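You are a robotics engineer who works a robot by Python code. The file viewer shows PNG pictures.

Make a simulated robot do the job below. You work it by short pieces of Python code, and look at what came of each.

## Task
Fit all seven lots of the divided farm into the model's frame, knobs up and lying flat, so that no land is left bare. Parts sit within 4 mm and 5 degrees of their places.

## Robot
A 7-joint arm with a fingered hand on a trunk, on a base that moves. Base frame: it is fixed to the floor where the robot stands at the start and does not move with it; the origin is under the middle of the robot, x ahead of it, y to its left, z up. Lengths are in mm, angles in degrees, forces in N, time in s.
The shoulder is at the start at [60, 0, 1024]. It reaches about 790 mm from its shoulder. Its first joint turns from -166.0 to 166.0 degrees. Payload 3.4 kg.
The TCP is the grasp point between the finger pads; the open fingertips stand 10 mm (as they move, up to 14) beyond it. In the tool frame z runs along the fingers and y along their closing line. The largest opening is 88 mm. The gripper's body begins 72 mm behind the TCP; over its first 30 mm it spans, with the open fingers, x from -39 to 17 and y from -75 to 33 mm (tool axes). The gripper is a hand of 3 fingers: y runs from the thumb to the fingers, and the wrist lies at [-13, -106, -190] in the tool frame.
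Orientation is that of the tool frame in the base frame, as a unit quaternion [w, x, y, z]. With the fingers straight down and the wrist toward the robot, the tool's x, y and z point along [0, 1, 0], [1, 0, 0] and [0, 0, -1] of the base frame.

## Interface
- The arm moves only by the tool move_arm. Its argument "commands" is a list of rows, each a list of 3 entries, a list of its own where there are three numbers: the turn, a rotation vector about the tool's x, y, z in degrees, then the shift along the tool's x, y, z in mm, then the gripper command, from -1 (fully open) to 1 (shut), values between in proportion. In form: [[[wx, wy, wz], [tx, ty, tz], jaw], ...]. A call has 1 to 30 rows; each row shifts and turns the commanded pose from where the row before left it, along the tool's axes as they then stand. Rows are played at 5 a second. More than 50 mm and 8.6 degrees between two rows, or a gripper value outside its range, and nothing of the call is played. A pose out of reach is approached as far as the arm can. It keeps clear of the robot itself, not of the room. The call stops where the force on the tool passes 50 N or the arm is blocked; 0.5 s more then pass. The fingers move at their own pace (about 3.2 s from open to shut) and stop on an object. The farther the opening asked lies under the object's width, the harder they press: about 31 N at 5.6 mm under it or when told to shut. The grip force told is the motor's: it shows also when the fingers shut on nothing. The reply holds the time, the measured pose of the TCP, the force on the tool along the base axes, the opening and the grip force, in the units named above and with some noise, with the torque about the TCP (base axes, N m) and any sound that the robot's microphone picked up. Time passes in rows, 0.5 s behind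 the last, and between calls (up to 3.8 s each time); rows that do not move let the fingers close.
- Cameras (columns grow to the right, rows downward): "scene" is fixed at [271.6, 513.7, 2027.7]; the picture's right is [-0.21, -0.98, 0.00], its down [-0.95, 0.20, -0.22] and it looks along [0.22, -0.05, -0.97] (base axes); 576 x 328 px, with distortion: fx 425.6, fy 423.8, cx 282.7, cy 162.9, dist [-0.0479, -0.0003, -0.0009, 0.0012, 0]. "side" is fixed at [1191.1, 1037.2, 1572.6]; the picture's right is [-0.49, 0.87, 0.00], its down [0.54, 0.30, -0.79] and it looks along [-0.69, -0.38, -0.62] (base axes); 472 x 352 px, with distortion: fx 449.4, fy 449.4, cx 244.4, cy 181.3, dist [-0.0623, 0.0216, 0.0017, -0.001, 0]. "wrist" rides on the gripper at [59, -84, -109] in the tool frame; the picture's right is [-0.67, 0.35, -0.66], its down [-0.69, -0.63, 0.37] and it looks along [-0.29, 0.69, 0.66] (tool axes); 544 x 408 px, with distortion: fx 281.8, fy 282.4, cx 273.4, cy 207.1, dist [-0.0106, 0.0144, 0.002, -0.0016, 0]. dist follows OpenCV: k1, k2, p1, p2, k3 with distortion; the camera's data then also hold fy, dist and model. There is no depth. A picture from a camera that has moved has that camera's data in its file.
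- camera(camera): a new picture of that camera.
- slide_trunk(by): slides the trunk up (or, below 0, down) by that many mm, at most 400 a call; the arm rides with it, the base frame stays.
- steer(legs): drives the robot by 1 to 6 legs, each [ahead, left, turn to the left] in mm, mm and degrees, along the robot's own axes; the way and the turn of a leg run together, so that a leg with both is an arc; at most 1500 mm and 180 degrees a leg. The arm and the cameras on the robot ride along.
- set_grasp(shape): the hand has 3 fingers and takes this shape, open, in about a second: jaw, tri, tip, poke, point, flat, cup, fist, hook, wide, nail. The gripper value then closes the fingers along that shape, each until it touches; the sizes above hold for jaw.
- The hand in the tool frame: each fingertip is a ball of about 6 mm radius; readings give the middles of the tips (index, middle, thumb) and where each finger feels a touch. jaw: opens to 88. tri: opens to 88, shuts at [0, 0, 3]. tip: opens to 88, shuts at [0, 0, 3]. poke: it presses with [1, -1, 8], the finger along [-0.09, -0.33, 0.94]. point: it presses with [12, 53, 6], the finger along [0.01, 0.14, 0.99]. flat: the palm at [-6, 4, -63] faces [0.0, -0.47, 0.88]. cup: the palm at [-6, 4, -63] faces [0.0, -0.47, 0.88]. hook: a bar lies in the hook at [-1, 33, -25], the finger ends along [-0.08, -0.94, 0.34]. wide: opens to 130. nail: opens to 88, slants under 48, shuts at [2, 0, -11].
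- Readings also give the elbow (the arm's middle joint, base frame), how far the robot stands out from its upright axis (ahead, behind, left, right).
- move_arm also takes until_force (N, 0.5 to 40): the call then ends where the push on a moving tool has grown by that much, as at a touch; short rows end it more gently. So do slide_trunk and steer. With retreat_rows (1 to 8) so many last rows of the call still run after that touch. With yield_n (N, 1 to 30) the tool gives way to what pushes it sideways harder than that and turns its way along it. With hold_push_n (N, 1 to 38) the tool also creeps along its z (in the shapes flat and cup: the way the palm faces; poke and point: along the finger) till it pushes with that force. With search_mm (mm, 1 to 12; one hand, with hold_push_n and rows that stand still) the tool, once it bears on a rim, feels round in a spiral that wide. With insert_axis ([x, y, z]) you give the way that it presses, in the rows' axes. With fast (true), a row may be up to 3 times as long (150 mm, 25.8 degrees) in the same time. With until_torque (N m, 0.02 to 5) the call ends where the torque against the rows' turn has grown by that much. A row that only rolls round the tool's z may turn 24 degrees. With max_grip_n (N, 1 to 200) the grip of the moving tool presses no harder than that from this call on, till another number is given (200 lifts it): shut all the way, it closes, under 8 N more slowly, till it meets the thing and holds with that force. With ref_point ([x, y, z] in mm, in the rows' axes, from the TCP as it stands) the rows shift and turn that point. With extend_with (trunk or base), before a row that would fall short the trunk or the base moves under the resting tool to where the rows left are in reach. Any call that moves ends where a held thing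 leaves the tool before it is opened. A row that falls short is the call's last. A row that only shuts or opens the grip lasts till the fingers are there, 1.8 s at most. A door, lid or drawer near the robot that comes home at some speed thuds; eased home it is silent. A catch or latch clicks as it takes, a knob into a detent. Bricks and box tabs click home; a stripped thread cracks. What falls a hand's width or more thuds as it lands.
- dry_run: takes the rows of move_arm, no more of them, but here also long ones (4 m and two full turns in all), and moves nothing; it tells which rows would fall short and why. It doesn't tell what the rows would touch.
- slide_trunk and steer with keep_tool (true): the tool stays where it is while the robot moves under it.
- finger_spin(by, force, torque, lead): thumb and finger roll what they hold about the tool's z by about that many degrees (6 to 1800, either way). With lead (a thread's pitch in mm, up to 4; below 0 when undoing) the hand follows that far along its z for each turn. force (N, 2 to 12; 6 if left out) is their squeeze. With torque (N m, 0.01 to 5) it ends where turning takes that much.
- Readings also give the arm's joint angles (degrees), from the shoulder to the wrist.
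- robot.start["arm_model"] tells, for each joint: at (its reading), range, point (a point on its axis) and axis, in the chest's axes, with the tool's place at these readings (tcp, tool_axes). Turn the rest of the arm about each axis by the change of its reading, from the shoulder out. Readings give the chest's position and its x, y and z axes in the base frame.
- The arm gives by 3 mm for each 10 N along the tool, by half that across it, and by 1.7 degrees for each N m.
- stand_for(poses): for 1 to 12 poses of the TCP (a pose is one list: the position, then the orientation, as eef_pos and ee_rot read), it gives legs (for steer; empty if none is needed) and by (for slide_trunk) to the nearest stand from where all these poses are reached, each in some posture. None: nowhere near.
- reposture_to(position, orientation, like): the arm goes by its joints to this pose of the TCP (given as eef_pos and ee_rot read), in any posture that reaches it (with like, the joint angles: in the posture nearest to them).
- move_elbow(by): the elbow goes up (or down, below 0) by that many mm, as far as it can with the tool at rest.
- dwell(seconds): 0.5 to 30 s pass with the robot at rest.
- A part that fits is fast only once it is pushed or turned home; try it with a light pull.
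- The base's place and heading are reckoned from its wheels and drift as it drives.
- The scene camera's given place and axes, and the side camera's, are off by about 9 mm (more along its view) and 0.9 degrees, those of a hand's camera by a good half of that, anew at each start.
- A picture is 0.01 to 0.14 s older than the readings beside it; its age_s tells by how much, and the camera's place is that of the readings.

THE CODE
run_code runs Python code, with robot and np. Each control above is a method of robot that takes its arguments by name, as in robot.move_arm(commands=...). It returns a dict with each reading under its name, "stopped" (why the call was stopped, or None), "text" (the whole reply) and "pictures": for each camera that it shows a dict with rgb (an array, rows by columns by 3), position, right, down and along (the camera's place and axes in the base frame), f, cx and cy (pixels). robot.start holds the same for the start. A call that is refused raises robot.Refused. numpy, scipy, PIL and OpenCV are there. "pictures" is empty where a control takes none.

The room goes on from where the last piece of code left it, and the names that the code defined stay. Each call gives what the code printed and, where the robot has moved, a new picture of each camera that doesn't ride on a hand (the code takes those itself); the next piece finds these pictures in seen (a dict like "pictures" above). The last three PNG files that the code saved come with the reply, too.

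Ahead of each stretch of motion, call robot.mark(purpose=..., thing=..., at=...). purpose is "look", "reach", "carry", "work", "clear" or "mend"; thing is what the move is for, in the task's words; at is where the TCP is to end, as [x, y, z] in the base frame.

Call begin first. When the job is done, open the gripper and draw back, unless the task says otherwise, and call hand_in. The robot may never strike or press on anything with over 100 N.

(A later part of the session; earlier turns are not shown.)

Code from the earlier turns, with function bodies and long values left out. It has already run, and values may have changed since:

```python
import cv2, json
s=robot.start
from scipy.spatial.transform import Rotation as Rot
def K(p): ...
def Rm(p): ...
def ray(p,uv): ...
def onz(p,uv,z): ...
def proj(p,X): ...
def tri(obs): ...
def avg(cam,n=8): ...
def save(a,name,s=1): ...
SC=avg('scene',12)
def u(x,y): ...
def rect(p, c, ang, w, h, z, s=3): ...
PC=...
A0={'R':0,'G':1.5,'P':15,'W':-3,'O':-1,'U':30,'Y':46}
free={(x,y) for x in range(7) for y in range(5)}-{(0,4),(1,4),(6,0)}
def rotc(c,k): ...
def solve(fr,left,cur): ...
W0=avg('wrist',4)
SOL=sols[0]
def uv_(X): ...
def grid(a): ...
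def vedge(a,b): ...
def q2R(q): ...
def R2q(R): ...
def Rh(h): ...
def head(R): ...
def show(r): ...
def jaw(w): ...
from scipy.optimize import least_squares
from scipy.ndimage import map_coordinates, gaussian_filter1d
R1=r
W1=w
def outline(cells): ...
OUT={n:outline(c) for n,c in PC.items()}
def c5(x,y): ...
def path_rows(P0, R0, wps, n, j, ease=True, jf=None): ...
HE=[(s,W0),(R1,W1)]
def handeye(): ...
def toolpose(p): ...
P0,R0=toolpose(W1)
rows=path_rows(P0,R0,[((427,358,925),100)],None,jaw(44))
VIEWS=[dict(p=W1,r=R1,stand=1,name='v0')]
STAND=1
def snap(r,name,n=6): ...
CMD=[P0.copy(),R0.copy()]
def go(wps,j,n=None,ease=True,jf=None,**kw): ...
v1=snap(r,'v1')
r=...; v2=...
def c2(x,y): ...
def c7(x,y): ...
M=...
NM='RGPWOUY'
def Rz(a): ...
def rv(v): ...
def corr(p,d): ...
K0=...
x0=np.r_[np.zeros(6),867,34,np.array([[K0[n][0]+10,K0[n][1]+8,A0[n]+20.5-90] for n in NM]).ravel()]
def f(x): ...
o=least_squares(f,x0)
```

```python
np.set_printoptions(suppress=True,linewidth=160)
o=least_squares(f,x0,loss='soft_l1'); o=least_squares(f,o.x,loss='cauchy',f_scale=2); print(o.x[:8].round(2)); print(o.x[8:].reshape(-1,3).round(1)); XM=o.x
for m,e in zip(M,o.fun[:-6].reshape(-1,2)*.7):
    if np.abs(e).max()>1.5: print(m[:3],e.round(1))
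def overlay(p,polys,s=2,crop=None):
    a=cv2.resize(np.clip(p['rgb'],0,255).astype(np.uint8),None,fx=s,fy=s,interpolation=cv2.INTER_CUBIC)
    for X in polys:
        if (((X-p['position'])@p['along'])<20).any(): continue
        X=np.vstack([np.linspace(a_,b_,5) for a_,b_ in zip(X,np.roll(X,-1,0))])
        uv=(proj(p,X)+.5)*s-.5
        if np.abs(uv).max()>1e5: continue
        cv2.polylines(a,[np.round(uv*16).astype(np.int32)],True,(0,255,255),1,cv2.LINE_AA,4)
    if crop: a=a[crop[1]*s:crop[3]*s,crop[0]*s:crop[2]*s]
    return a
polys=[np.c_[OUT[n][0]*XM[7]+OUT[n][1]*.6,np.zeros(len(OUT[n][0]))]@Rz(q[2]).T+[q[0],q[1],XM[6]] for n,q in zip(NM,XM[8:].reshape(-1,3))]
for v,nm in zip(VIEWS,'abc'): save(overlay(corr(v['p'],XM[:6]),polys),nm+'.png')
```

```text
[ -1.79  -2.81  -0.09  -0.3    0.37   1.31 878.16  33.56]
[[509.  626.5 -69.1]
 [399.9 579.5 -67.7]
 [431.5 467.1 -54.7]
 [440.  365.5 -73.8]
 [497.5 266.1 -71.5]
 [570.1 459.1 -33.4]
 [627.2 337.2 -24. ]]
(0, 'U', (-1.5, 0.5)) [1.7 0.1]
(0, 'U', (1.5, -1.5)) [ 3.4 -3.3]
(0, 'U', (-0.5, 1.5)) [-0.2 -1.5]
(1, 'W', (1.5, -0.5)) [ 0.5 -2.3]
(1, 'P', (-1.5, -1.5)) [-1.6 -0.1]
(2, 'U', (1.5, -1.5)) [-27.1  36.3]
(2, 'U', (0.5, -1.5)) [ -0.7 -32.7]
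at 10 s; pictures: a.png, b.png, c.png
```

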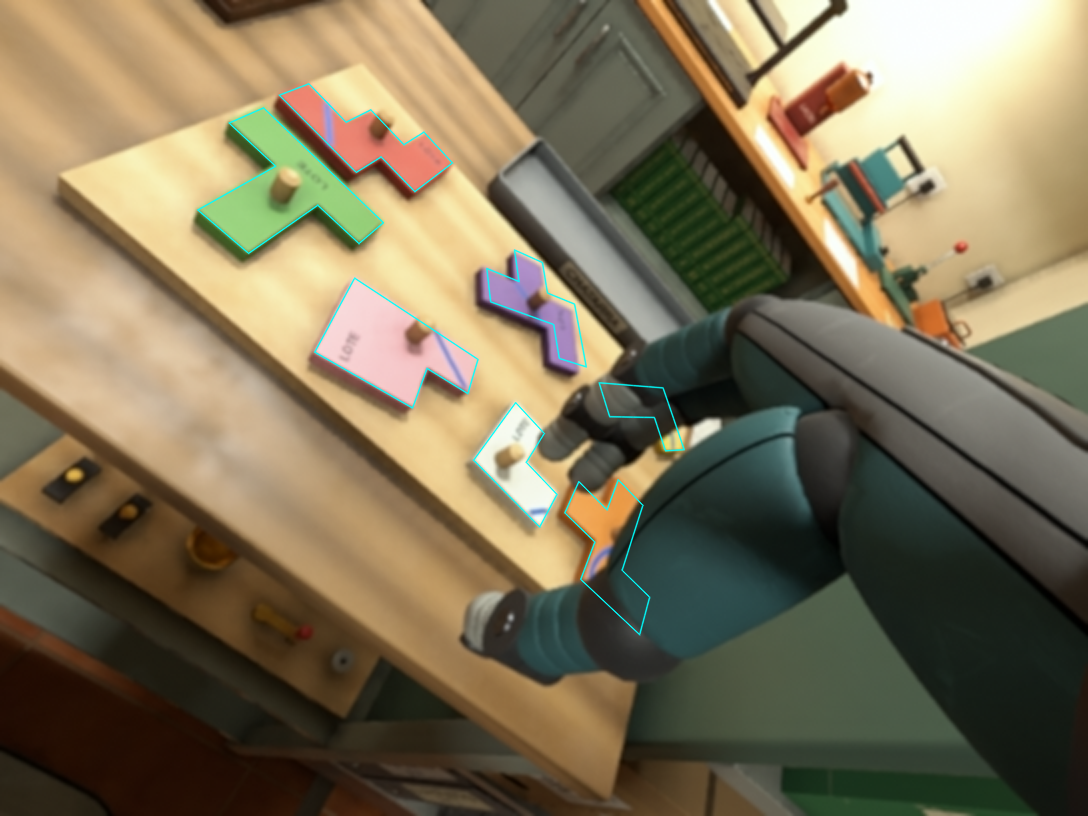

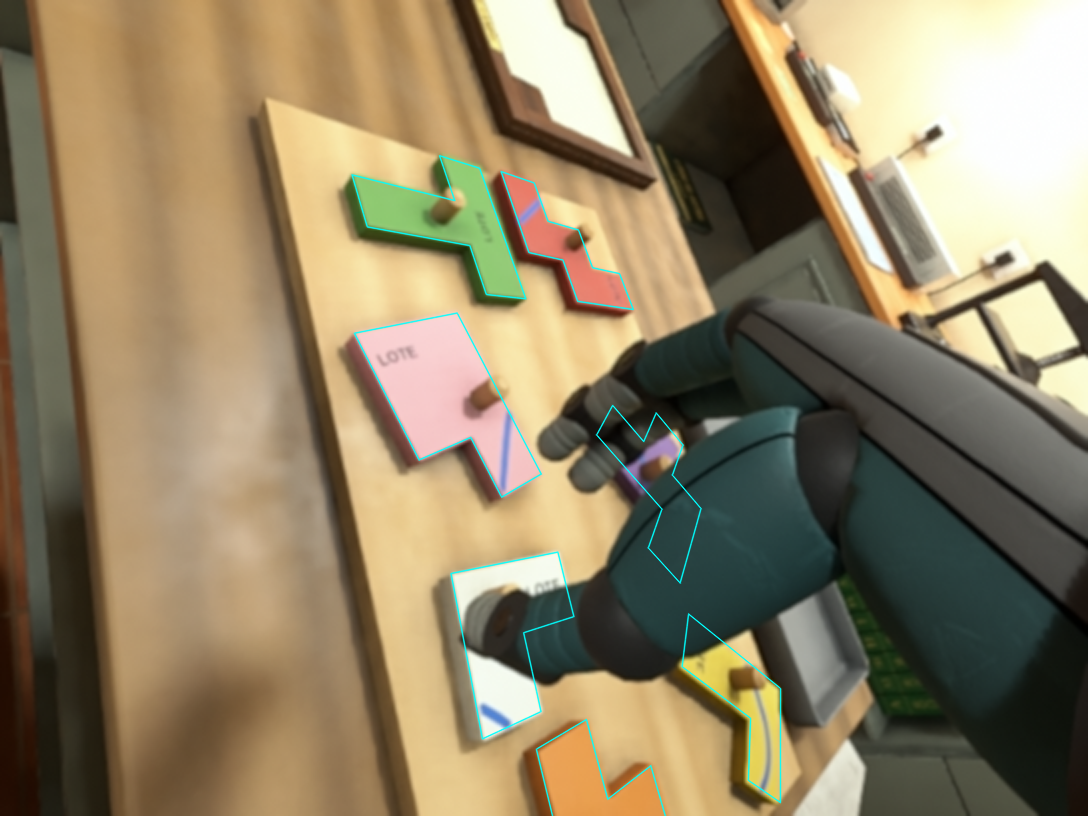

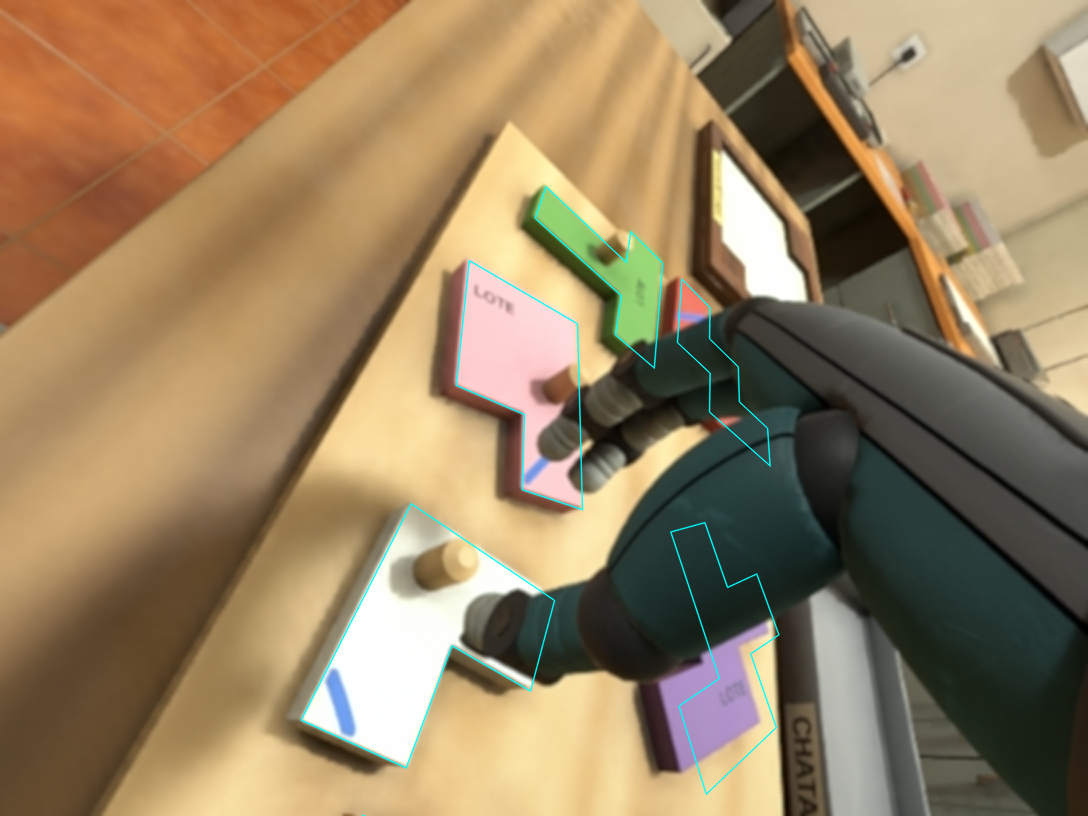

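```python
M[-2]=(2,'U',(1.5,.5),M[-2][3]); M[-1]=(2,'U',(1.5,-1.5),M[-1][3])
o=least_squares(f,x0,loss='soft_l1'); XM=o.x; print(XM[:8].round(2))
RHE=handeye()[1]; THE=np.array([59,-84,-109.])
PAR={}; PRI={}
def addp(k,v,sig=None,mu=None):
    PAR[k]=np.array(v,float).ravel().copy(); n=len(PAR[k])
    PRI[k]=(PAR[k].copy() if mu is None else np.ones(n)*np.array(mu,float), np.ones(n)*(np.array(sig,float) if sig is not None else 50))
addp('he',np.r_[RHE@XM[:3]+handeye()[0]-THE,XM[3:6]],[3.5]*3+[.5]*3,0)
addp('cell',[XM[7]],1.5); addp('gap',[.6],.5); addp('zb',[XM[6]],20); addp('bias_w',[0],1); addp('bias_s',[0],1)
addp('st1',np.zeros(6),1e-4)
for n,q in zip(NM,XM[8:].reshape(-1,3)): addp('b'+n,q,20)
def readpose(v):
    Rc=Rot.from_matrix(Rm(v['p']).T@RHE.T); Re=Rot.from_matrix(q2R(v['r']['ee_rot']))
    return np.array(v['r']['eef_pos']),Rot.concatenate([Rc,Re]).mean().as_matrix()
PIV=np.array([480,700,870.])
def st2w(P,R,d): S=rv(d[3:]); return S@(P-PIV)+PIV+d[:3],S@R
def w2st(P,R,d): S=rv(d[3:]); return S.T@(P-PIV-d[:3])+PIV,S.T@R
def vtool(v,Q):
    P,R=v['pose']; d=Q[v['name']]; return st2w(P+d[:3],rv(d[3:])@R,Q['st%d'%v['stand']])
def mkcam(p,P,R):
    q=dict(p); q['position']=P; q['right'],q['down'],q['along']=R.T; return q
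def vcam(v,Q):
    if v.get('fixed'): return corr(v['p'],Q[v['fixed']])
    P,R=vtool(v,Q); h=Q['he']; return mkcam(v['p'],P+R@(THE+h[:3]),R@RHE@rv(h[3:]))
def vkeys(v): return [v['fixed'],'bias_s'] if v.get('fixed') else ['he',v['name'],'st%d'%v['stand'],'bias_w']
FLIP=np.diag([1.,-1,-1])
def opose(k,v,Q):
    q=Q[k]
    if k[0]=='b': return np.r_[q[:2],Q['zb'][0]],Rz(q[2])
    if k=='fF': return np.r_[q[:2],Q['zf'][0]],Rz(q[2])
    if k[0]=='f':
        F=Q['fF']; (x,y),kk=SOL[k[1]]
        return np.r_[F[:2],Q['zp'][0]]+Rz(F[2])@np.array([(x-3)*Q['cell'][0]+q[0],(y-2)*Q['cell'][0]+q[1],0]),Rz(F[2]+90*kk+q[2])
    if k[0]=='h':
        P,R=vtool(v,Q); return P+R@q[:3],R@rv([q[3],q[4],0])@FLIP@Rz(q[5])
def okeys(k):
    if k[0]=='b': return [k,'zb','cell','gap']
    if k=='fF': return [k,'zf','cell','fgap','fdep','fw']
    if k[0]=='f': return [k,'fF','zp','cell','gap']
    return [k,'cell','gap']
def opoly(k,v,Q,outer=False):
    P,R=opose(k,v,Q); V,N=OUT[k[1]]; g=-Q['fgap'][0] if k=='fF' else Q['gap'][0]
    if outer: V=np.array([[-3.5,-2.5],[3.5,-2.5],[3.5,2.5],[-3.5,2.5]]); N=-np.sign(V); g=-Q['fw'][0]
    return np.c_[V*Q['cell'][0]+N*g,np.zeros(len(V))]@R.T+P
KH,KR,THK=22,6.5,10
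def knobpts(k,v,Q):
    P,R=opose(k,v,Q); a=np.linspace(0,2*np.pi,20,endpoint=False); c=np.c_[KR*np.cos(a),KR*np.sin(a),0*a]
    return np.vstack([c,c+[0,0,KH]])@R.T+P
HAND_OPEN=np.array([(533,440),(560,402),(580,380),(608,368),(632,338),(725,305),(760,290),(850,305),(950,338),(1090,405),(1090,820),(1010,820),(900,690),(838,578),(690,660),(650,684),(590,675),(545,690),(495,662),(456,640),(468,595),(515,584),(540,590),(602,565),(622,515),(680,450),(676,436),(625,470),(590,497),(564,480),(566,466),(545,465)])/2
def vmask(v,Q,cam):
    H,W=v['p']['rgb'].shape[:2]; m=np.zeros((H,W),np.uint8)
    for poly in v.get('mask',[]): cv2.fillPoly(m,[np.round(poly).astype(np.int32)],1)
    for k in v['objs']:
        if k!='fF':
            X=knobpts(k,v,Q)
            if (((X-cam['position'])@cam['along'])>40).all(): cv2.fillConvexPoly(m,cv2.convexHull(np.round(np.clip(proj(cam,X),-3000,3000)).astype(np.int32)),1)
    m2=m.copy()
    for k in v['objs']:
        if k[0]=='h':
            X=opoly(k,v,Q); R=opose(k,v,Q)[1]; a=proj(cam,X); b=proj(cam,X-THK*R[:,2])
            cv2.fillPoly(m2,[np.round(a).astype(np.int32)],1)
            for i in range(len(a)): cv2.fillPoly(m2,[np.round([a[i-1],a[i],b[i],b[i-1]]).astype(np.int32)],1)
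    ker=np.ones((3,3) if v.get('fixed') else (7,7),np.uint8)
    return cv2.dilate(m,ker),cv2.dilate(m2,ker)
def edgepts(k,v,Q,o):
    X=opoly(k,v,Q,o['outer']); A=X[o['e']]; B=np.roll(X,-1,0)[o['e']]; Y=A+(B-A)*o['t'][:,None]
    if k=='fF': Y[:,2]-=o['low']*Q['fdep'][0]
    return Y
def measure(v,R=2.5):
    Q=PAR; cam=vcam(v,Q); m1,m2=vmask(v,Q,cam); img=v['p']['rgb']; H,W=img.shape[:2]; v['obs']=[]
    ts=np.arange(-R-2,R+2.01,.25)
    for k,outer in [(k,False) for k in v['objs']]+([('fF',True)] if 'fF' in v['objs'] else []):
        if k in v.get('skip',[]): continue
        m=m1 if k[0]=='h' else m2
        X=opoly(k,v,Q,outer); rec=[]
        for e,(A,B) in enumerate(zip(X,np.roll(X,-1,0))):
            L=np.linalg.norm(B-A); nout=np.cross(B-A,[0,0,1])/L
            tt=np.linspace(0,1,int(L*3)); Y=A+(B-A)*tt[:,None]; cc=(Y-cam['position'])@Rm(cam).T
            ok=(cc[:,2]>30)&(np.abs(cc[:,0])<1.1*cc[:,2])&(np.abs(cc[:,1])<.9*cc[:,2])
            if ok.sum()<6: continue
            tt=tt[ok];Y=Y[ok]; uv=proj(cam,Y); sl=np.r_[0,np.cumsum(np.linalg.norm(np.diff(uv,axis=0),axis=1))]
            mg=2 if v.get('fixed') else 3.5
            if sl[-1]<2*mg: continue
            facing=(cam['position']-A)@nout>0
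            low=(k=='fF' and not outer and not facing)
            if outer and facing: continue
            for sv in np.linspace(mg,sl[-1]-mg,int((sl[-1]-2*mg)/3)+1):
                t=np.interp(sv,sl,tt); Y0=A+(B-A)*t
                if k[0]=='f' and not outer and covered(k,v,Y0,nout): continue
                if low: Y0=Y0-[0,0,Q['fdep'][0]]
                p0,p1,p2,p3=proj(cam,[Y0,Y0+(B-A)/L,Y0+nout,Y0-[0,0,THK]]); tg=(p1-p0)/np.linalg.norm(p1-p0); nn=np.array([tg[1],-tg[0]]); nn*=np.sign(nn@(p2-p0))
                if not(6<p0[0]<W-7 and 6<p0[1]<H-7) or m[int(round(p0[1])),int(round(p0[0]))]: continue
                if k!='fF' and facing and .7<abs((p3-p0)@nn)<3 and not v.get('fixed'): continue
                S=p0+ts[:,None,None]*nn+np.array([-1,0,1])[None,:,None]*tg
                pr=np.stack([map_coordinates(img[...,c],[S[...,1],S[...,0]],order=1).mean(1) for c in range(3)],1)
                d=gaussian_filter1d(pr,2,axis=0,order=1)*4; lum=d@[.3,.59,.11]; g=np.sqrt(lum**2+.25*((d-lum[:,None])**2).sum(1))
                if (k!='fF' and facing) or (k=='fF' and not outer): g=g*(lum<0)
                if outer: g=g*(lum>0)
                cand=[i for i in range(8,len(ts)-8) if g[i]>=g[i-1] and g[i]>g[i+1] and g[i]>3.5]
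                if not cand: continue
                i=max(cand,key=lambda i:g[i]*np.exp(-ts[i]**2/(2*R*R*.5)))
                off=ts[i]+.25*.5*(g[i-1]-g[i+1])/(g[i-1]-2*g[i]+g[i+1])
                li,lo=pr[i-8]@[.3,.59,.11],pr[i+8]@[.3,.59,.11]
                rec.append((e,t,*(p0+off*nn),*nn,(li-lo)/(li+lo),low,min(1,g[i]/10)))
        if rec:
            a=np.array(rec,float); v['obs'].append(dict(k=k,outer=outer,e=a[:,0].astype(int),t=a[:,1],uv=a[:,2:4],n=a[:,4:6],c=a[:,6],low=a[:,7],w=a[:,8]))
def covered(k,v,Y,nout):
    F=PAR['fF']; d=nout*(-1 if k=='fF' else 1); tg=np.cross(d,[0,0,1])
    occ=set()
    for kk in v['objs']:
        if kk[0]=='f' and kk!='fF' and kk!=k: (x,y),q=SOL[kk[1]]; occ|={(a+x,b+y) for a,b in rotc(PC[kk[1]],q)}
    for s_ in((-9,0,9) if k=='fF' else (0,)):
        c=Rz(-F[2])@(Y+d*10+tg*s_-[F[0],F[1],0])/PAR['cell'][0]; c=(int(round(c[0]))+3,int(round(c[1]))+2)
        if c in occ or (k!='fF' and c not in free): return True
    return False
def eres(v,o,Q):
    uv=proj(vcam(v,Q),edgepts(o['k'],v,Q,o))
    return ((o['uv']-uv)*o['n']).sum(1)-Q['bias_s' if v.get('fixed') else 'bias_w'][0]*o['c']
EXTRA=[]   # (keys, fn(Q)) normalised residuals
def solveBA(views,free=None,it=4):
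    G=[]
    for v in views:
        sg=(.8 if v.get('fixed') else .6)
        for o in v['obs']: G.append((vkeys(v)+okeys(o['k']),(lambda Q,v=v,o=o:eres(v,o,Q)),o['w']/sg,.45))
    for ks,fn in EXTRA: G.append((ks,fn,1,3))
    keys=[k for k in PAR if any(k in g[0] for g in G) and (free is None or k in free)]
    ix={};N=0
    for k in keys: ix[k]=np.arange(N,N+len(PAR[k])); N+=len(PAR[k])
    for _ in range(it):
        A=np.zeros((N,N));b=np.zeros(N)
        for k in keys: mu,sg=PRI[k]; A[ix[k],ix[k]]+=1/sg**2; b[ix[k]]-=(PAR[k]-mu)/sg**2
        for ks,fn,w,c in G:
            ks=[k for k in dict.fromkeys(ks) if k in ix]
            if not ks: continue
            r0=fn(PAR); J=[]
            for k in ks:
                for i in range(len(PAR[k])):
                    PAR[k][i]+=1e-3; J.append((fn(PAR)-r0)/1e-3); PAR[k][i]-=1e-3
            J=np.array(J).T; W=w**2/(1+(r0/c)**2); I=np.concatenate([ix[k] for k in ks])
            A[np.ix_(I,I)]+=J.T@(J*W[:,None]); b[I]-=J.T@(W*r0)
        d=np.linalg.solve(A,b)
        for k in keys: PAR[k]+=d[ix[k]]
    C=np.sqrt(np.diag(np.linalg.inv(A))); return {k:C[ix[k]] for k in keys}
def rep(sd,views,keys=None):
    for k in (keys or sd):
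        if k in sd: print(k,PAR[k].round(2),'+-',sd[k].round(2))
    for v in views: print(v['name'],' '.join('%s:%d/%.2f'%(o['k']+'o'*o['outer'],len(o['t']),1.48*np.median(np.abs(eres(v,o,PAR)))) for o in v['obs']))
def initview(v,objs,mask):
    v['pose']=readpose(v); v['objs']=list(objs); v['mask']=[mask]; addp(v['name'],np.zeros(6),[.5]*3+[.1]*3)
for v in VIEWS: initview(v,['b'+n for n in NM],HAND_OPEN)
import time; t0=time.time()
for R_ in(4,2.5,2):
    for v in VIEWS: measure(v,R_)
    sd=solveBA(VIEWS)
rep(sd,VIEWS); print(time.time()-t0)
def draw(v,s=2,crop=None,knob=True,tips=True,bottom=False):
    cam=vcam(v,PAR); polys=[opoly(k,v,PAR) for k in v['objs']]
    if bottom: polys+=[X-[0,0,THK] for X in polys]
    if 'fF' in v['objs']: polys.append(opoly('fF',v,PAR,True))
    if knob:
        for k in v['objs']:
            if k!='fF': X=knobpts(k,v,PAR); polys+=[X[:20],X[20:]]
    if tips and not v.get('fixed'):
        P,R=vtool(v,PAR); a=np.linspace(0,2*np.pi,20)[:-1]
        for t in v['r']['fingertips']:
            C=P+R@t; d=C-cam['position']; e1=np.cross(d,[0,0,1]); e1/=np.linalg.norm(e1); e2=np.cross(d,e1); e2/=np.linalg.norm(e2)
            polys.append(C+6*(np.cos(a)[:,None]*e1+np.sin(a)[:,None]*e2))
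    a=overlay(cam,polys,s).copy()
    for o in v.get('obs',[]):
        for q in o['uv']: cv2.circle(a,tuple(int(x) for x in np.round(((q+.5)*s-.5)*16)),20,(255,0,255),-1,cv2.LINE_AA,4)
    if crop: a=a[crop[1]*s:crop[3]*s,crop[0]*s:crop[2]*s]
    return a
save(draw(v2,5,(130,110,340,400),bottom=True),'a.png'); save(draw(v1,3,(150,60,420,408),bottom=True),'b.png')
```

```text
[ -3.08  -4.35  -0.56  -0.73   0.31   1.36 876.04  33.64]
he [-0.79 -0.8  -0.05  0.35 -0.03  0.21] +- [1.45 1.28 3.45 0.28 0.17 0.28]
cell [34.14] +- [0.21]
gap [0.55] +- [0.08]
zb [875.92] +- [3.67]
bias_w [0.73] +- [0.16]
st1 [-0. -0.  0.  0. -0. -0.] +- [0. 0. 0. 0. 0. 0.]
bR [504.44 627.46 -68.38] +- [1.68 1.63 0.5 ]
bG [396.51 578.98 -66.33] +- [1.11 1.   0.45]
bP [431.3  466.52 -52.79] +- [0.75 0.83 0.44]
bW [442.78 363.52 -71.89] +- [1.05 1.04 0.44]
bO [505.69 264.3  -68.45] +- [1.8  1.7  0.55]
bU [564.18 460.24 -37.09] +- [1.44 1.62 0.48]
bY [631.73 338.92 -22.92] +- [2.11 2.23 0.58]
v0 [-0.18  0.1   0.05  0.05  0.01 -0.03] +- [0.47 0.47 0.45 0.08 0.08 0.07]
v1 [ 0.37 -0.09 -0.32 -0.05 -0.03  0.01] +- [0.37 0.36 0.34 0.07 0.08 0.07]
v2 [-0.2  -0.01  0.26  0.03  0.02  0.03] +- [0.46 0.46 0.43 0.08 0.08 0.07]
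v0 bR:45/0.09 bG:69/0.08 bP:47/0.06 bW:28/0.20 bO:15/0.06 bU:42/0.10
v1 bR:51/0.09 bG:76/0.11 bP:69/0.11 bW:48/0.11 bO:41/0.05 bU:1/0.00 bY:44/0.12
v2 bR:11/0.09 bG:50/0.11 bP:73/0.09 bW:89/0.06 bU:42/0.06
1.1052806377410889
at 10 s; pictures: a.png, b.png
```

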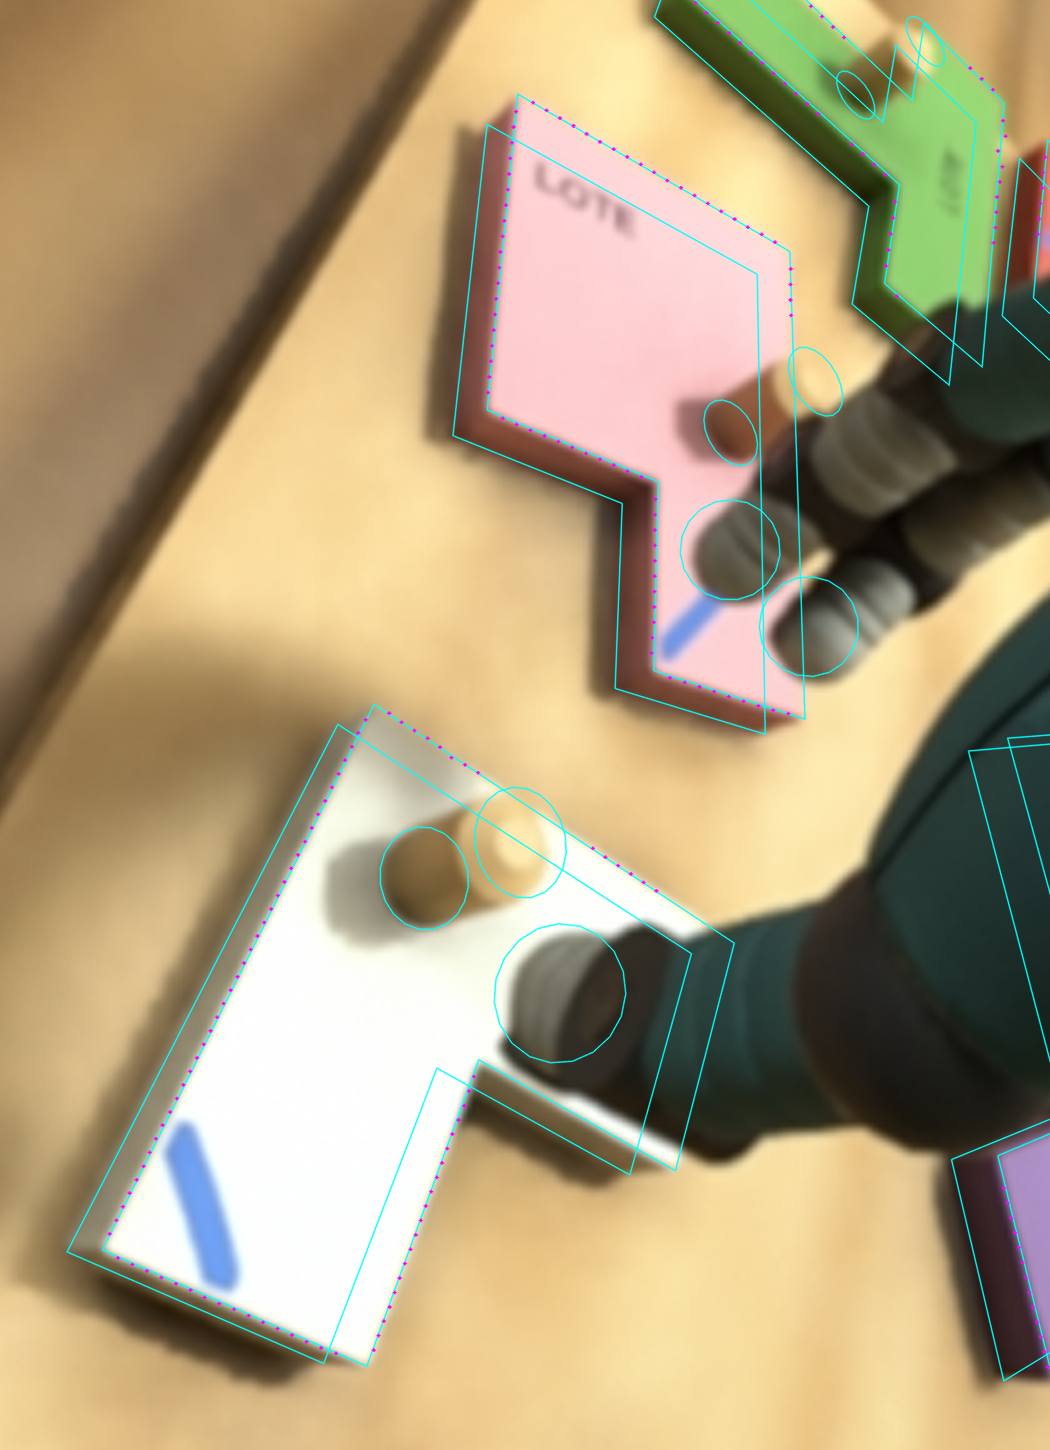

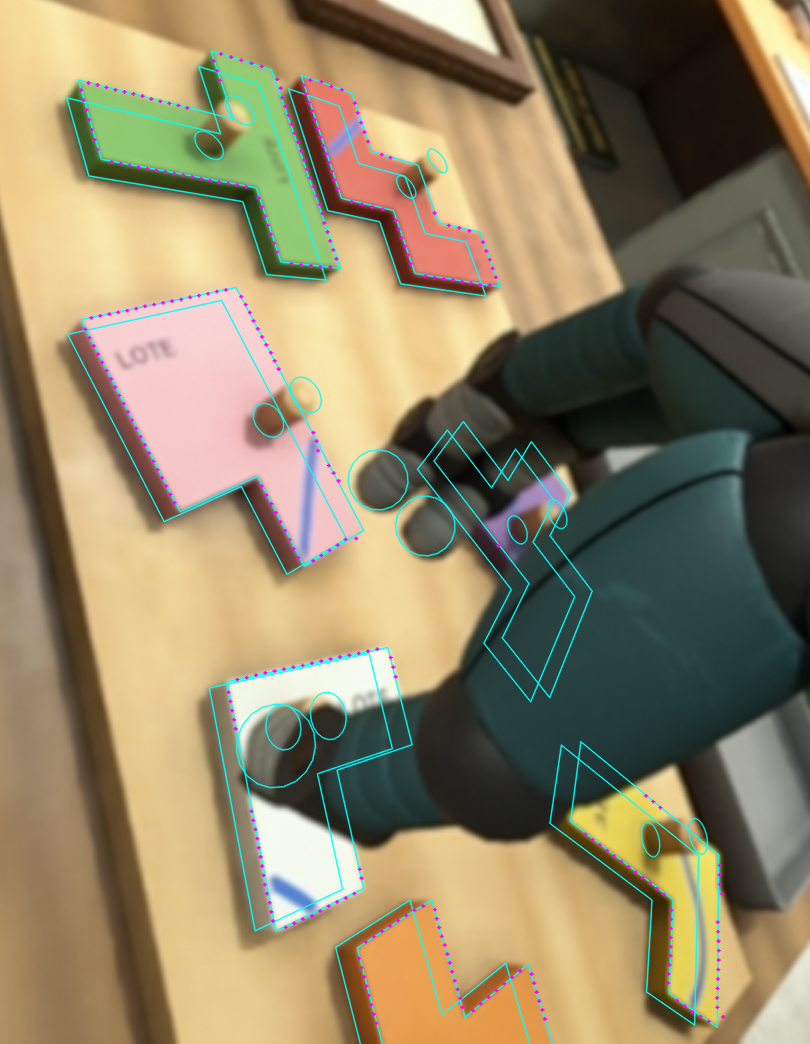

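```python
KH,KR=19,6.8
tipobs=np.array([(738.5/5-.5+130,555.5/5-.5+110),(818.5/5-.5+130,636.5/5-.5+110)])
def tipres(Q):
    h=Q['he']; cam=mkcam(v2['p'],THE+h[:3],RHE@rv(h[3:])); return ((proj(cam,v2['r']['fingertips'][:2])-tipobs)/2.0).ravel()
EXTRA.append((['he'],tipres))
sd=solveBA(VIEWS); rep(sd,[],['he','cell','gap','zb','bW'])
KOFF=np.array([-1.5,0.6,0]); GZ=13.0
def grasp_pose(n,h,dz=0):
    P,_=w2st(np.r_[PAR['b'+n][:2],PAR['zb'][0]+GZ+dz],np.eye(3),PAR['st%d'%STAND]); return P-Rh(h)@KOFF
Pg=grasp_pose('W',100); print(Pg)
robot.mark(purpose='reach',thing='white lot',at=list(Pg.round(1)))
r=go([(Pg+[0,0,22],100),(Pg,100)],jaw(32),n=4)
if not r['stopped'] and abs(r['contact_force'][2])<3:
    r=robot.move_arm(commands=[[[0,0,0],[0,0,0],1]],max_grip_n=16); show(r); print(r['text'])
v3=snap(r,'v3'); initview(v3,['b'+n for n in NM],HAND_OPEN)
save(v3['p']['rgb'],'a.png',2); save(draw(v3,5,(150,130,380,400)),'b.png')
```

```text
he [-0.2  -0.13  0.85  0.28 -0.01  0.27] +- [1.33 1.07 1.44 0.27 0.17 0.28]
cell [34.04] +- [0.19]
gap [0.54] +- [0.08]
zb [875.57] +- [1.4]
bW [442.21 363.87 -71.98] +- [0.92 0.95 0.43]
[440.84178455 363.02008735 888.57054797]
{'stopped': None, 'time': 11.9, 'eef_pos': [441.5, 363.2, 886.4], 'contact_force': [-0.1, 0.5, -1.0], 'moment': [0.01, 0.0, -0.04], 'width': 31.2, 'gripper_force': 0.1, 'fingertips': [[4.6, 21.0, 3.5], [-9.6, 22.2, 2.9], [-0.9, -22.0, 2.2]], 'joint angles': [-106.1, -70.6, -99.0, 86.7, -33.4, 71.8, -78.0], 'robot x, y, heading': [-42.5, 292.5, 20.6], 'chest position': [-42.0, 289.6, 1023.0]} head 99.87 zaxis [ 0.0016  0.0042 -1.    ]
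{'stopped': 'stopped in row 1: the held thing left the tool; the commanded pose is now the measured one', 'time': 14.1, 'eef_pos': [441.0, 363.0, 886.9], 'contact_force': [0.6, -1.0, 0.8], 'moment': [0.0, 0.03, 0.01], 'width': 0.0, 'gripper_force': 0.0, 'fingertips': [[6.5, 0.7, 2.9], [-9.1, 2.0, 2.4], [0.3, -5.4, 0.7]], 'joint angles': [-106.0, -70.5, -98.9, 86.8, -33.3, 71.9, -78.0], 'robot x, y, heading': [-42.5, 292.5, 20.6], 'chest position': [-42.0, 289.6, 1023.0]} head 99.87 zaxis [ 0.0016  0.0042 -1.    ]
time: 14.1
eef_pos: [441.0, 363.0, 886.9]
ee_rot: [0.001, -0.086, 0.996, 0.002]
contact_force: [0.6, -1.0, 0.8]
mean force: [-0.28, 0.0, 0.08]
moment: [0.0, 0.03, 0.01]
width: 0.0
gripper_force: 0.0
shape: jaw
fingertips: [[6.5, 0.7, 2.9], [-9.1, 2.0, 2.4], [0.3, -5.4, 0.7]]
joint angles: [-106.0, -70.5, -98.9, 86.8, -33.3, 71.9, -78.0]
elbow: [187.1, 136.1, 1105.3]
joints allow a turn about the tool's z of: [90.0, -100.0]
trunk travel left (down, up): [-497.0, 93.0]
robot x, y, heading: [-42.5, 292.5, 20.6]
stands out: [517.0, 264.0, 279.0, 297.0]
chest position: [-42.0, 289.6, 1023.0]
chest axes: [[0.9375, 0.3481, 0.0002], [-0.3481, 0.9375, 0.0001], [-0.0002, -0.0001, 1.0]]
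stopped in row 1: the held thing left the tool; the commanded pose is now the measured one
v3 tool [442.16 363.54 887.58] head 99.83 [ 0.0009  0.0033 -1.    ] cmd [440.84 363.02 888.57] 100.00
at 14 s; pictures: scene, side, a.png, b.png
```

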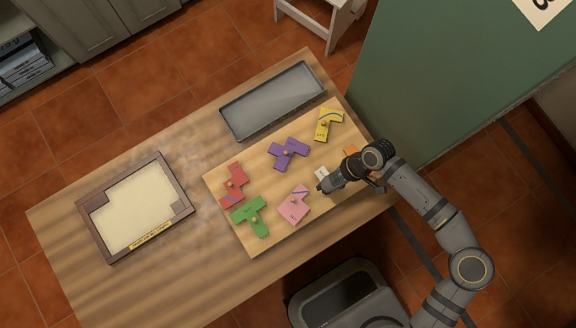

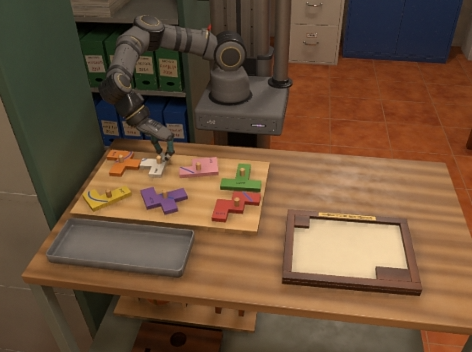

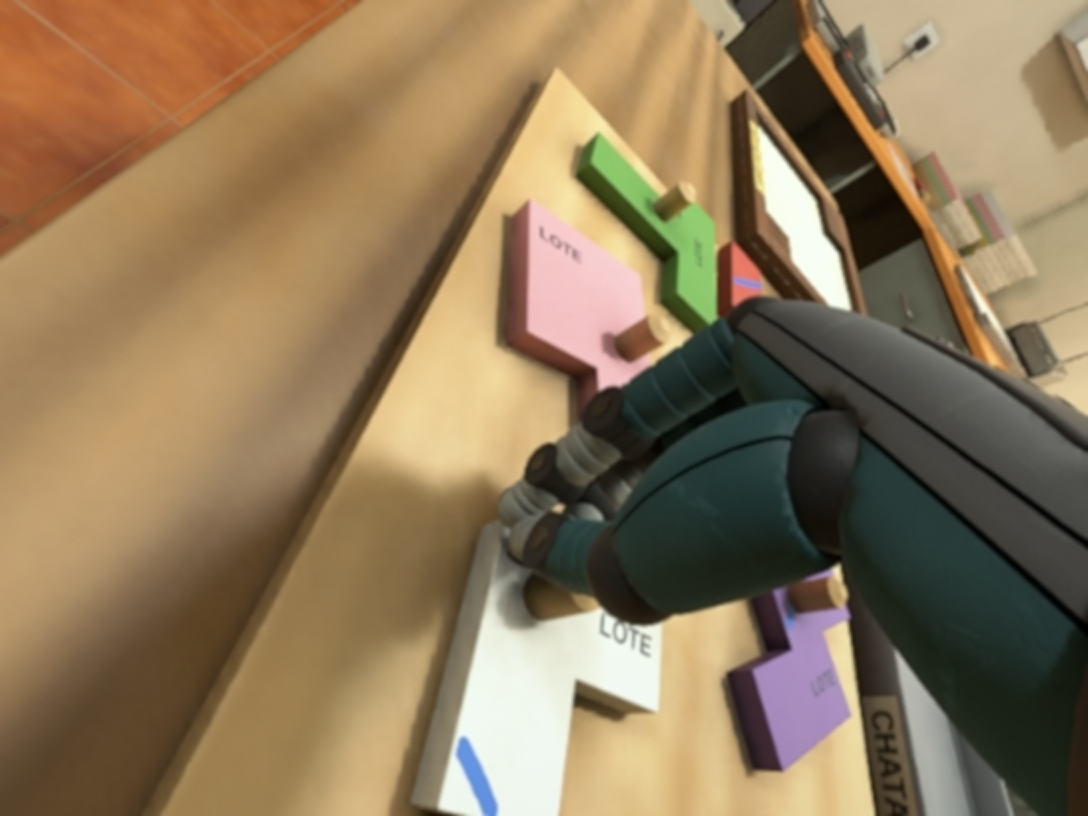

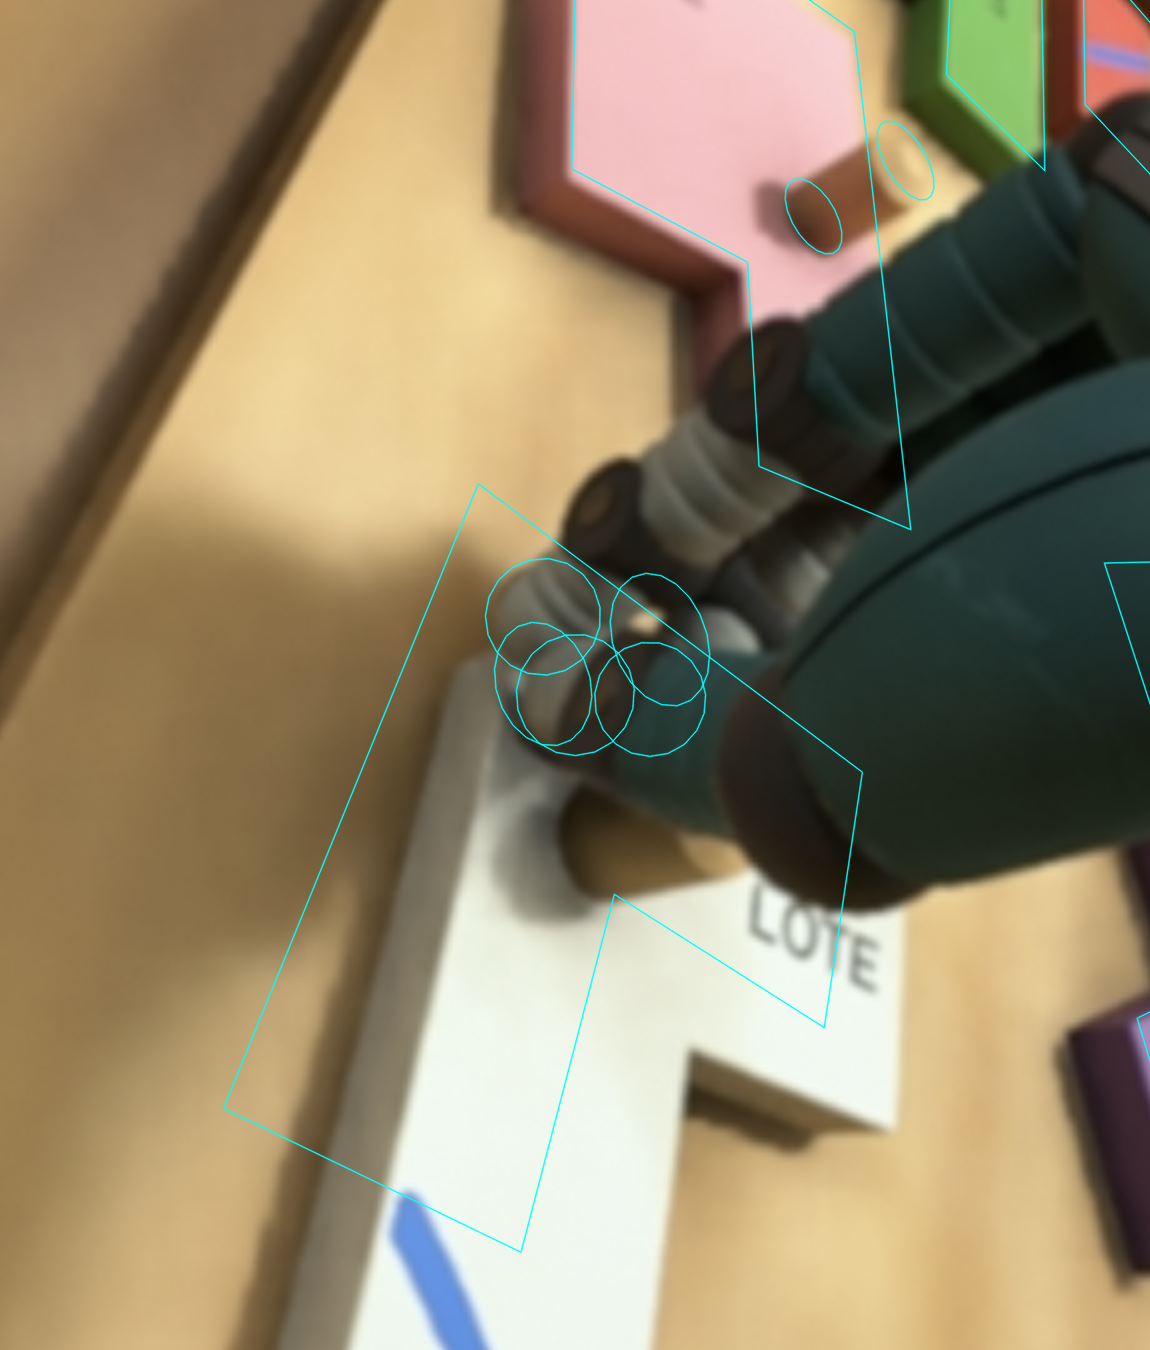

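```python
HAND_SHUT=np.array([(492,505),(520,470),(530,442),(560,430),(580,392),(615,380),(725,305),(760,290),(850,305),(950,338),(1090,405),(1090,820),(1010,820),(900,690),(838,578),(750,602),(670,620),(635,630),(598,605),(540,582),(502,555)])/2
def c5b(x,y): return ((x+.5)/5-.5+150,(y+.5)/5-.5+130)
X=onz(vcam(v3,PAR),[c5b(692,1048),c5b(895,1132)],PAR['zb'][0]); d=X[1]-X[0]; a=np.degrees(np.arctan2(d[1],d[0]))-90
k=X[0]-Rz(a)@[16.5,16.5,0]; addp('bW2',[k[0],k[1],a],10); print(PAR['bW2'])
v3['objs']=[k if k!='bW' else 'bW2' for k in v3['objs']]; v3['mask']=[HAND_SHUT]
for R_ in(4,2):
    measure(v3,R_); sd=solveBA(VIEWS)
rep(sd,[v3],['he','cell','gap','zb','bW','bW2','v0','v1','v2','v3'])
P,R=vtool(v3,PAR); print('old knob in tool',R.T@(opose('bW',v3,PAR)[0]-P),'new',R.T@(opose('bW2',v3,PAR)[0]-P))
CMD[0],CMD[1]=P,R
Pg=grasp_pose('W2',100)
robot.mark(purpose='mend',thing='white lot',at=list((Pg+[0,0,24]).round(1)))
r=go([(P+[0,0,22],100),(Pg+[0,0,24],100)],1,n=3)
r=robot.set_grasp(shape='tri'); print(r['text'])
r=robot.move_arm(commands=[[[0,0,0],[0,0,0],jaw(30)]],max_grip_n=5); show(r)
v4=snap(r,'v4'); initview(v4,v3['objs'],HAND_OPEN); save(draw(v4,4,(150,130,400,408)),'a.png')
```

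```text
[458.55145755 356.66643221 -65.54588133]
he [-0.18 -0.71  0.49  0.29 -0.    0.25] +- [1.31 0.91 1.37 0.26 0.16 0.27]
cell [34.23] +- [0.15]
gap [0.56] +- [0.06]
zb [874.71] +- [1.31]
bW [442.86 363.62 -71.97] +- [0.81 0.85 0.42]
bW2 [458.96 357.31 -65.58] +- [0.87 0.96 0.44]
v0 [-0.41  0.03  0.03  0.06  0.02 -0.03] +- [0.45 0.46 0.43 0.08 0.08 0.07]
v1 [ 0.46 -0.18 -0.46 -0.06 -0.03 -0.01] +- [0.35 0.32 0.33 0.07 0.08 0.07]
v2 [ 0.23 -0.04 -0.    0.02  0.03  0.02] +- [0.35 0.34 0.31 0.07 0.07 0.06]
v3 [-0.29  0.18  0.43  0.02 -0.02  0.01] +- [0.35 0.35 0.39 0.07 0.07 0.07]
v3 bR:13/0.02 bG:55/0.08 bP:57/0.10 bW2:87/0.09 bU:58/0.05
old knob in tool [-2.16666825  0.0143699  12.62474504] new [-16.94481442  -8.95695452  12.62422686]
{'stopped': None, 'time': 15.3, 'eef_pos': [456.5, 357.2, 913.8], 'contact_force': [0.6, -0.1, 0.6], 'moment': [0.0, 0.03, 0.0], 'width': 0.0, 'gripper_force': 3.0, 'fingertips': [[4.9, 0.8, 2.7], [-9.0, 0.9, 3.2], [-0.8, -6.2, 3.2]], 'joint angles': [-108.9, -69.7, -97.8, 79.6, -32.1, 77.0, -78.6], 'robot x, y, heading': [-42.5, 292.5, 20.6], 'chest position': [-42.0, 289.6, 1023.0]} head 99.87 zaxis [ 0.0016  0.0042 -1.    ]
time: 16.3
eef_pos: [456.5, 357.0, 913.6]
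ee_rot: [0.001, -0.086, 0.996, 0.002]
contact_force: [-0.3, -0.4, -0.6]
moment: [0.03, 0.02, 0.02]
width: 81.3
gripper_force: 0.1
shape: tri
fingertips: [[7.1, 46.5, 3.4], [-7.8, 45.7, 5.1], [0.1, -47.8, 3.1]]
joint angles: [-108.8, -69.6, -97.8, 79.7, -32.2, 76.9, -78.6]
elbow: [196.8, 143.4, 1110.3]
trunk travel left (down, up): [-497.0, 93.0]
robot x, y, heading: [-42.5, 292.5, 20.6]
stands out: [529.0, 264.0, 279.0, 298.0]
chest position: [-42.0, 289.6, 1023.0]
chest axes: [[0.9375, 0.3481, 0.0002], [-0.3481, 0.9375, 0.0001], [-0.0002, -0.0001, 1.0]]
{'stopped': None, 'time': 18.2, 'eef_pos': [456.5, 357.0, 913.6], 'contact_force': [0.0, 0.1, -0.9], 'moment': [0.0, 0.01, 0.02], 'width': 29.2, 'gripper_force': 0.1, 'fingertips': [[7.8, 21.6, 3.1], [-7.2, 21.0, 3.8], [-0.4, -20.1, 2.7]], 'joint angles': [-108.8, -69.6, -97.8, 79.7, -32.2, 76.9, -78.6], 'robot x, y, heading': [-42.5, 292.5, 20.6], 'chest position': [-42.0, 289.6, 1023.0]} head 99.87 zaxis [ 0.0016  0.0042 -1.    ]
v4 tool [458.75 356.33 913.69] head 99.79 [-0.0001  0.0042 -1.    ] cmd [457.58 356.46 911.71] 100.00
at 18 s; pictures: scene, side, a.png
```

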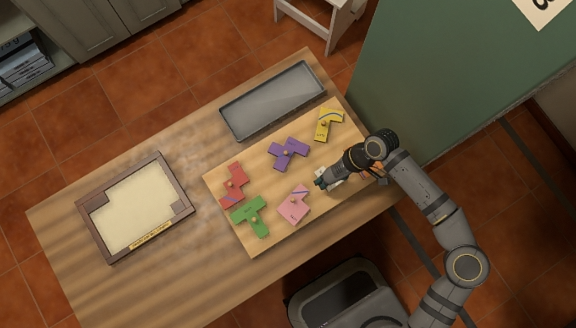

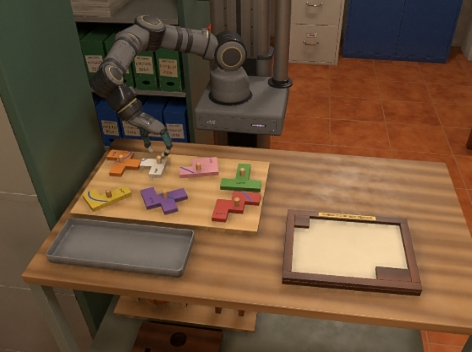

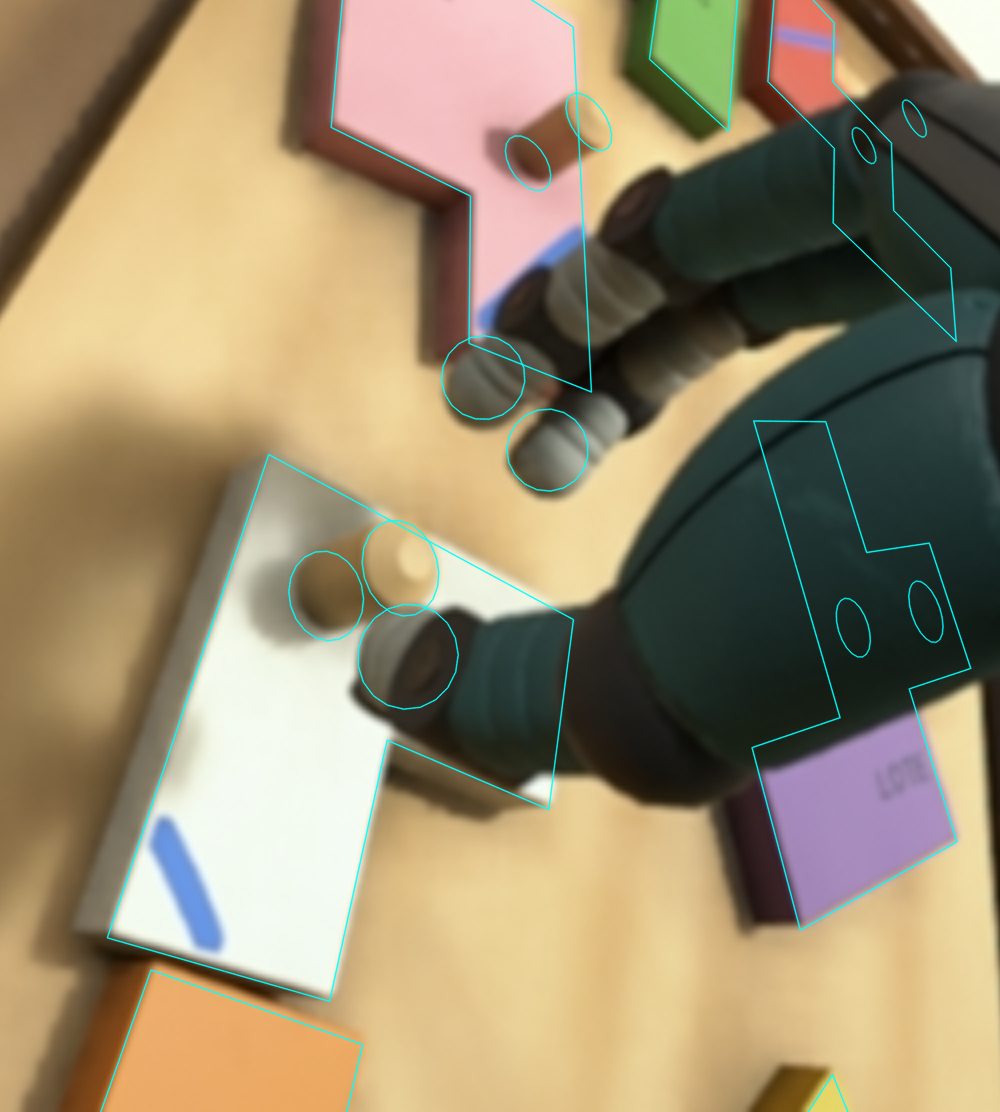

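```python
HAND_30=np.array([(515,450),(545,420),(560,390),(585,372),(610,345),(635,338),(725,305),(760,290),(850,305),(950,338),(1090,405),(1090,820),(1010,820),(900,690),(838,578),(690,645),(645,668),(590,652),(555,660),(505,636),(470,606),(482,572),(525,560),(555,568),(604,555),(622,515),(680,450),(672,440),(615,484),(578,512),(550,495),(552,476),(530,474)])/2
v4['mask']=[HAND_30]; v4['skip']=['bO']
for R_ in(3,2):
    measure(v4,R_); sd=solveBA(VIEWS)
rep(sd,[v4],['he','cell','gap','zb','bW2','v4'])
KR=6.6; KOFF=np.array([0,0.8,0]); GZ=13
Pg=grasp_pose('W2',100); print(Pg)
robot.mark(purpose='mend',thing='white lot',at=list(Pg.round(1)))
r=go([(Pg,100)],jaw(30),n=4)
v5=snap(r,'v5'); initview(v5,v3['objs'],HAND_30); v5['skip']=['bO']
for R_ in(3,2):
    measure(v5,R_); sd=solveBA(VIEWS)
rep(sd,[v5],['he','zb','bW2','v5'])
P,R=vtool(v5,PAR); kt=R.T@(opose('bW2',v5,PAR)[0]-P); print('knob in tool',kt)
save(draw(v5,4,(150,130,400,408)),'a.png')
if abs(kt[0])<1.3:
    r=robot.move_arm(commands=[[[0,0,0],[0,0,0],1]],max_grip_n=5); print(r['text'])
    v6=snap(r,'v6'); initview(v6,v3['objs'],HAND_SHUT); save(draw(v6,4,(150,130,400,408)),'b.png')
```

```text
he [-0.26 -0.43  0.69  0.3  -0.02  0.22] +- [1.29 0.87 1.35 0.25 0.15 0.26]
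cell [34.17] +- [0.14]
gap [0.58] +- [0.06]
zb [875.14] +- [1.28]
bW2 [458.65 357.48 -65.53] +- [0.81 0.89 0.4 ]
v4 [ 0.25 -0.23 -0.67 -0.04 -0.05  0.01] +- [0.3  0.31 0.3  0.06 0.07 0.06]
v4 bR:17/0.15 bG:58/0.07 bP:63/0.11 bW2:77/0.09 bU:32/0.10 bY:2/0.55
[458.78445236 356.69503148 888.1442015 ]
{'stopped': None, 'time': 19.6, 'eef_pos': [459.3, 356.6, 888.9], 'contact_force': [-0.2, 0.2, 0.2], 'moment': [-0.02, 0.02, 0.0], 'width': 29.5, 'gripper_force': 0.1, 'fingertips': [[7.0, 20.9, 2.9], [-7.1, 21.0, 3.3], [-0.4, -20.1, 2.7]], 'joint angles': [-109.6, -70.7, -101.1, 80.0, -32.1, 74.2, -80.7], 'robot x, y, heading': [-42.5, 292.5, 20.6], 'chest position': [-42.3, 290.8, 1024.5]} head 99.87 zaxis [ 0.0016  0.0042 -1.    ]
v5 tool [459.8  356.56 887.6 ] head 99.96 [ 0.0019  0.0033 -1.    ] cmd [458.78 356.7  888.14] 100.00
he [-0.34 -0.17  0.9   0.31 -0.02  0.22] +- [1.27 0.83 1.34 0.25 0.15 0.25]
zb [875.32] +- [1.26]
bW2 [458.47 357.56 -65.43] +- [0.78 0.84 0.38]
v5 [ 0.18  0.03 -0.42 -0.    0.04 -0.02] +- [0.26 0.27 0.29 0.06 0.06 0.05]
v5 bR:21/0.11 bG:61/0.08 bP:64/0.13 bW2:86/0.23 bU:37/0.11 bY:2/0.29
knob in tool [ 0.85981608  1.0461021  13.15680577]
time: 21.4
eef_pos: [459.1, 356.6, 889.1]
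ee_rot: [0.001, -0.086, 0.996, 0.002]
contact_force: [0.4, -0.4, -0.4]
mean force: [-0.11, -0.14, 0.15]
moment: [0.03, 0.04, 0.0]
width: 5.5
gripper_force: 4.3
shape: tri
fingertips: [[7.3, 9.1, 4.2], [-7.2, 7.3, 3.2], [0.1, -11.4, 2.8]]
touch: [[5.3, 5.6, 3.9], [-3.7, 3.6, 3.8], [1.7, -6.4, 1.7]]
joint angles: [-109.6, -70.7, -101.1, 80.1, -32.0, 74.2, -80.7]
elbow: [196.7, 141.9, 1102.4]
joints allow a turn about the tool's z of: [90.0, -90.0]
trunk travel left (down, up): [-497.0, 93.0]
robot x, y, heading: [-42.5, 292.5, 20.6]
stands out: [531.0, 264.0, 279.0, 299.0]
chest position: [-42.4, 290.8, 1024.4]
chest axes: [[0.9375, 0.3481, 0.0002], [-0.3481, 0.9375, 0.0001], [-0.0002, -0.0001, 1.0]]
v6 tool [459.53 356.59 887.98] head 99.95 [ 0.0019  0.0037 -1.    ] cmd [458.78 356.7  888.14] 100.00
at 21 s; pictures: scene, side, a.png, b.png
```

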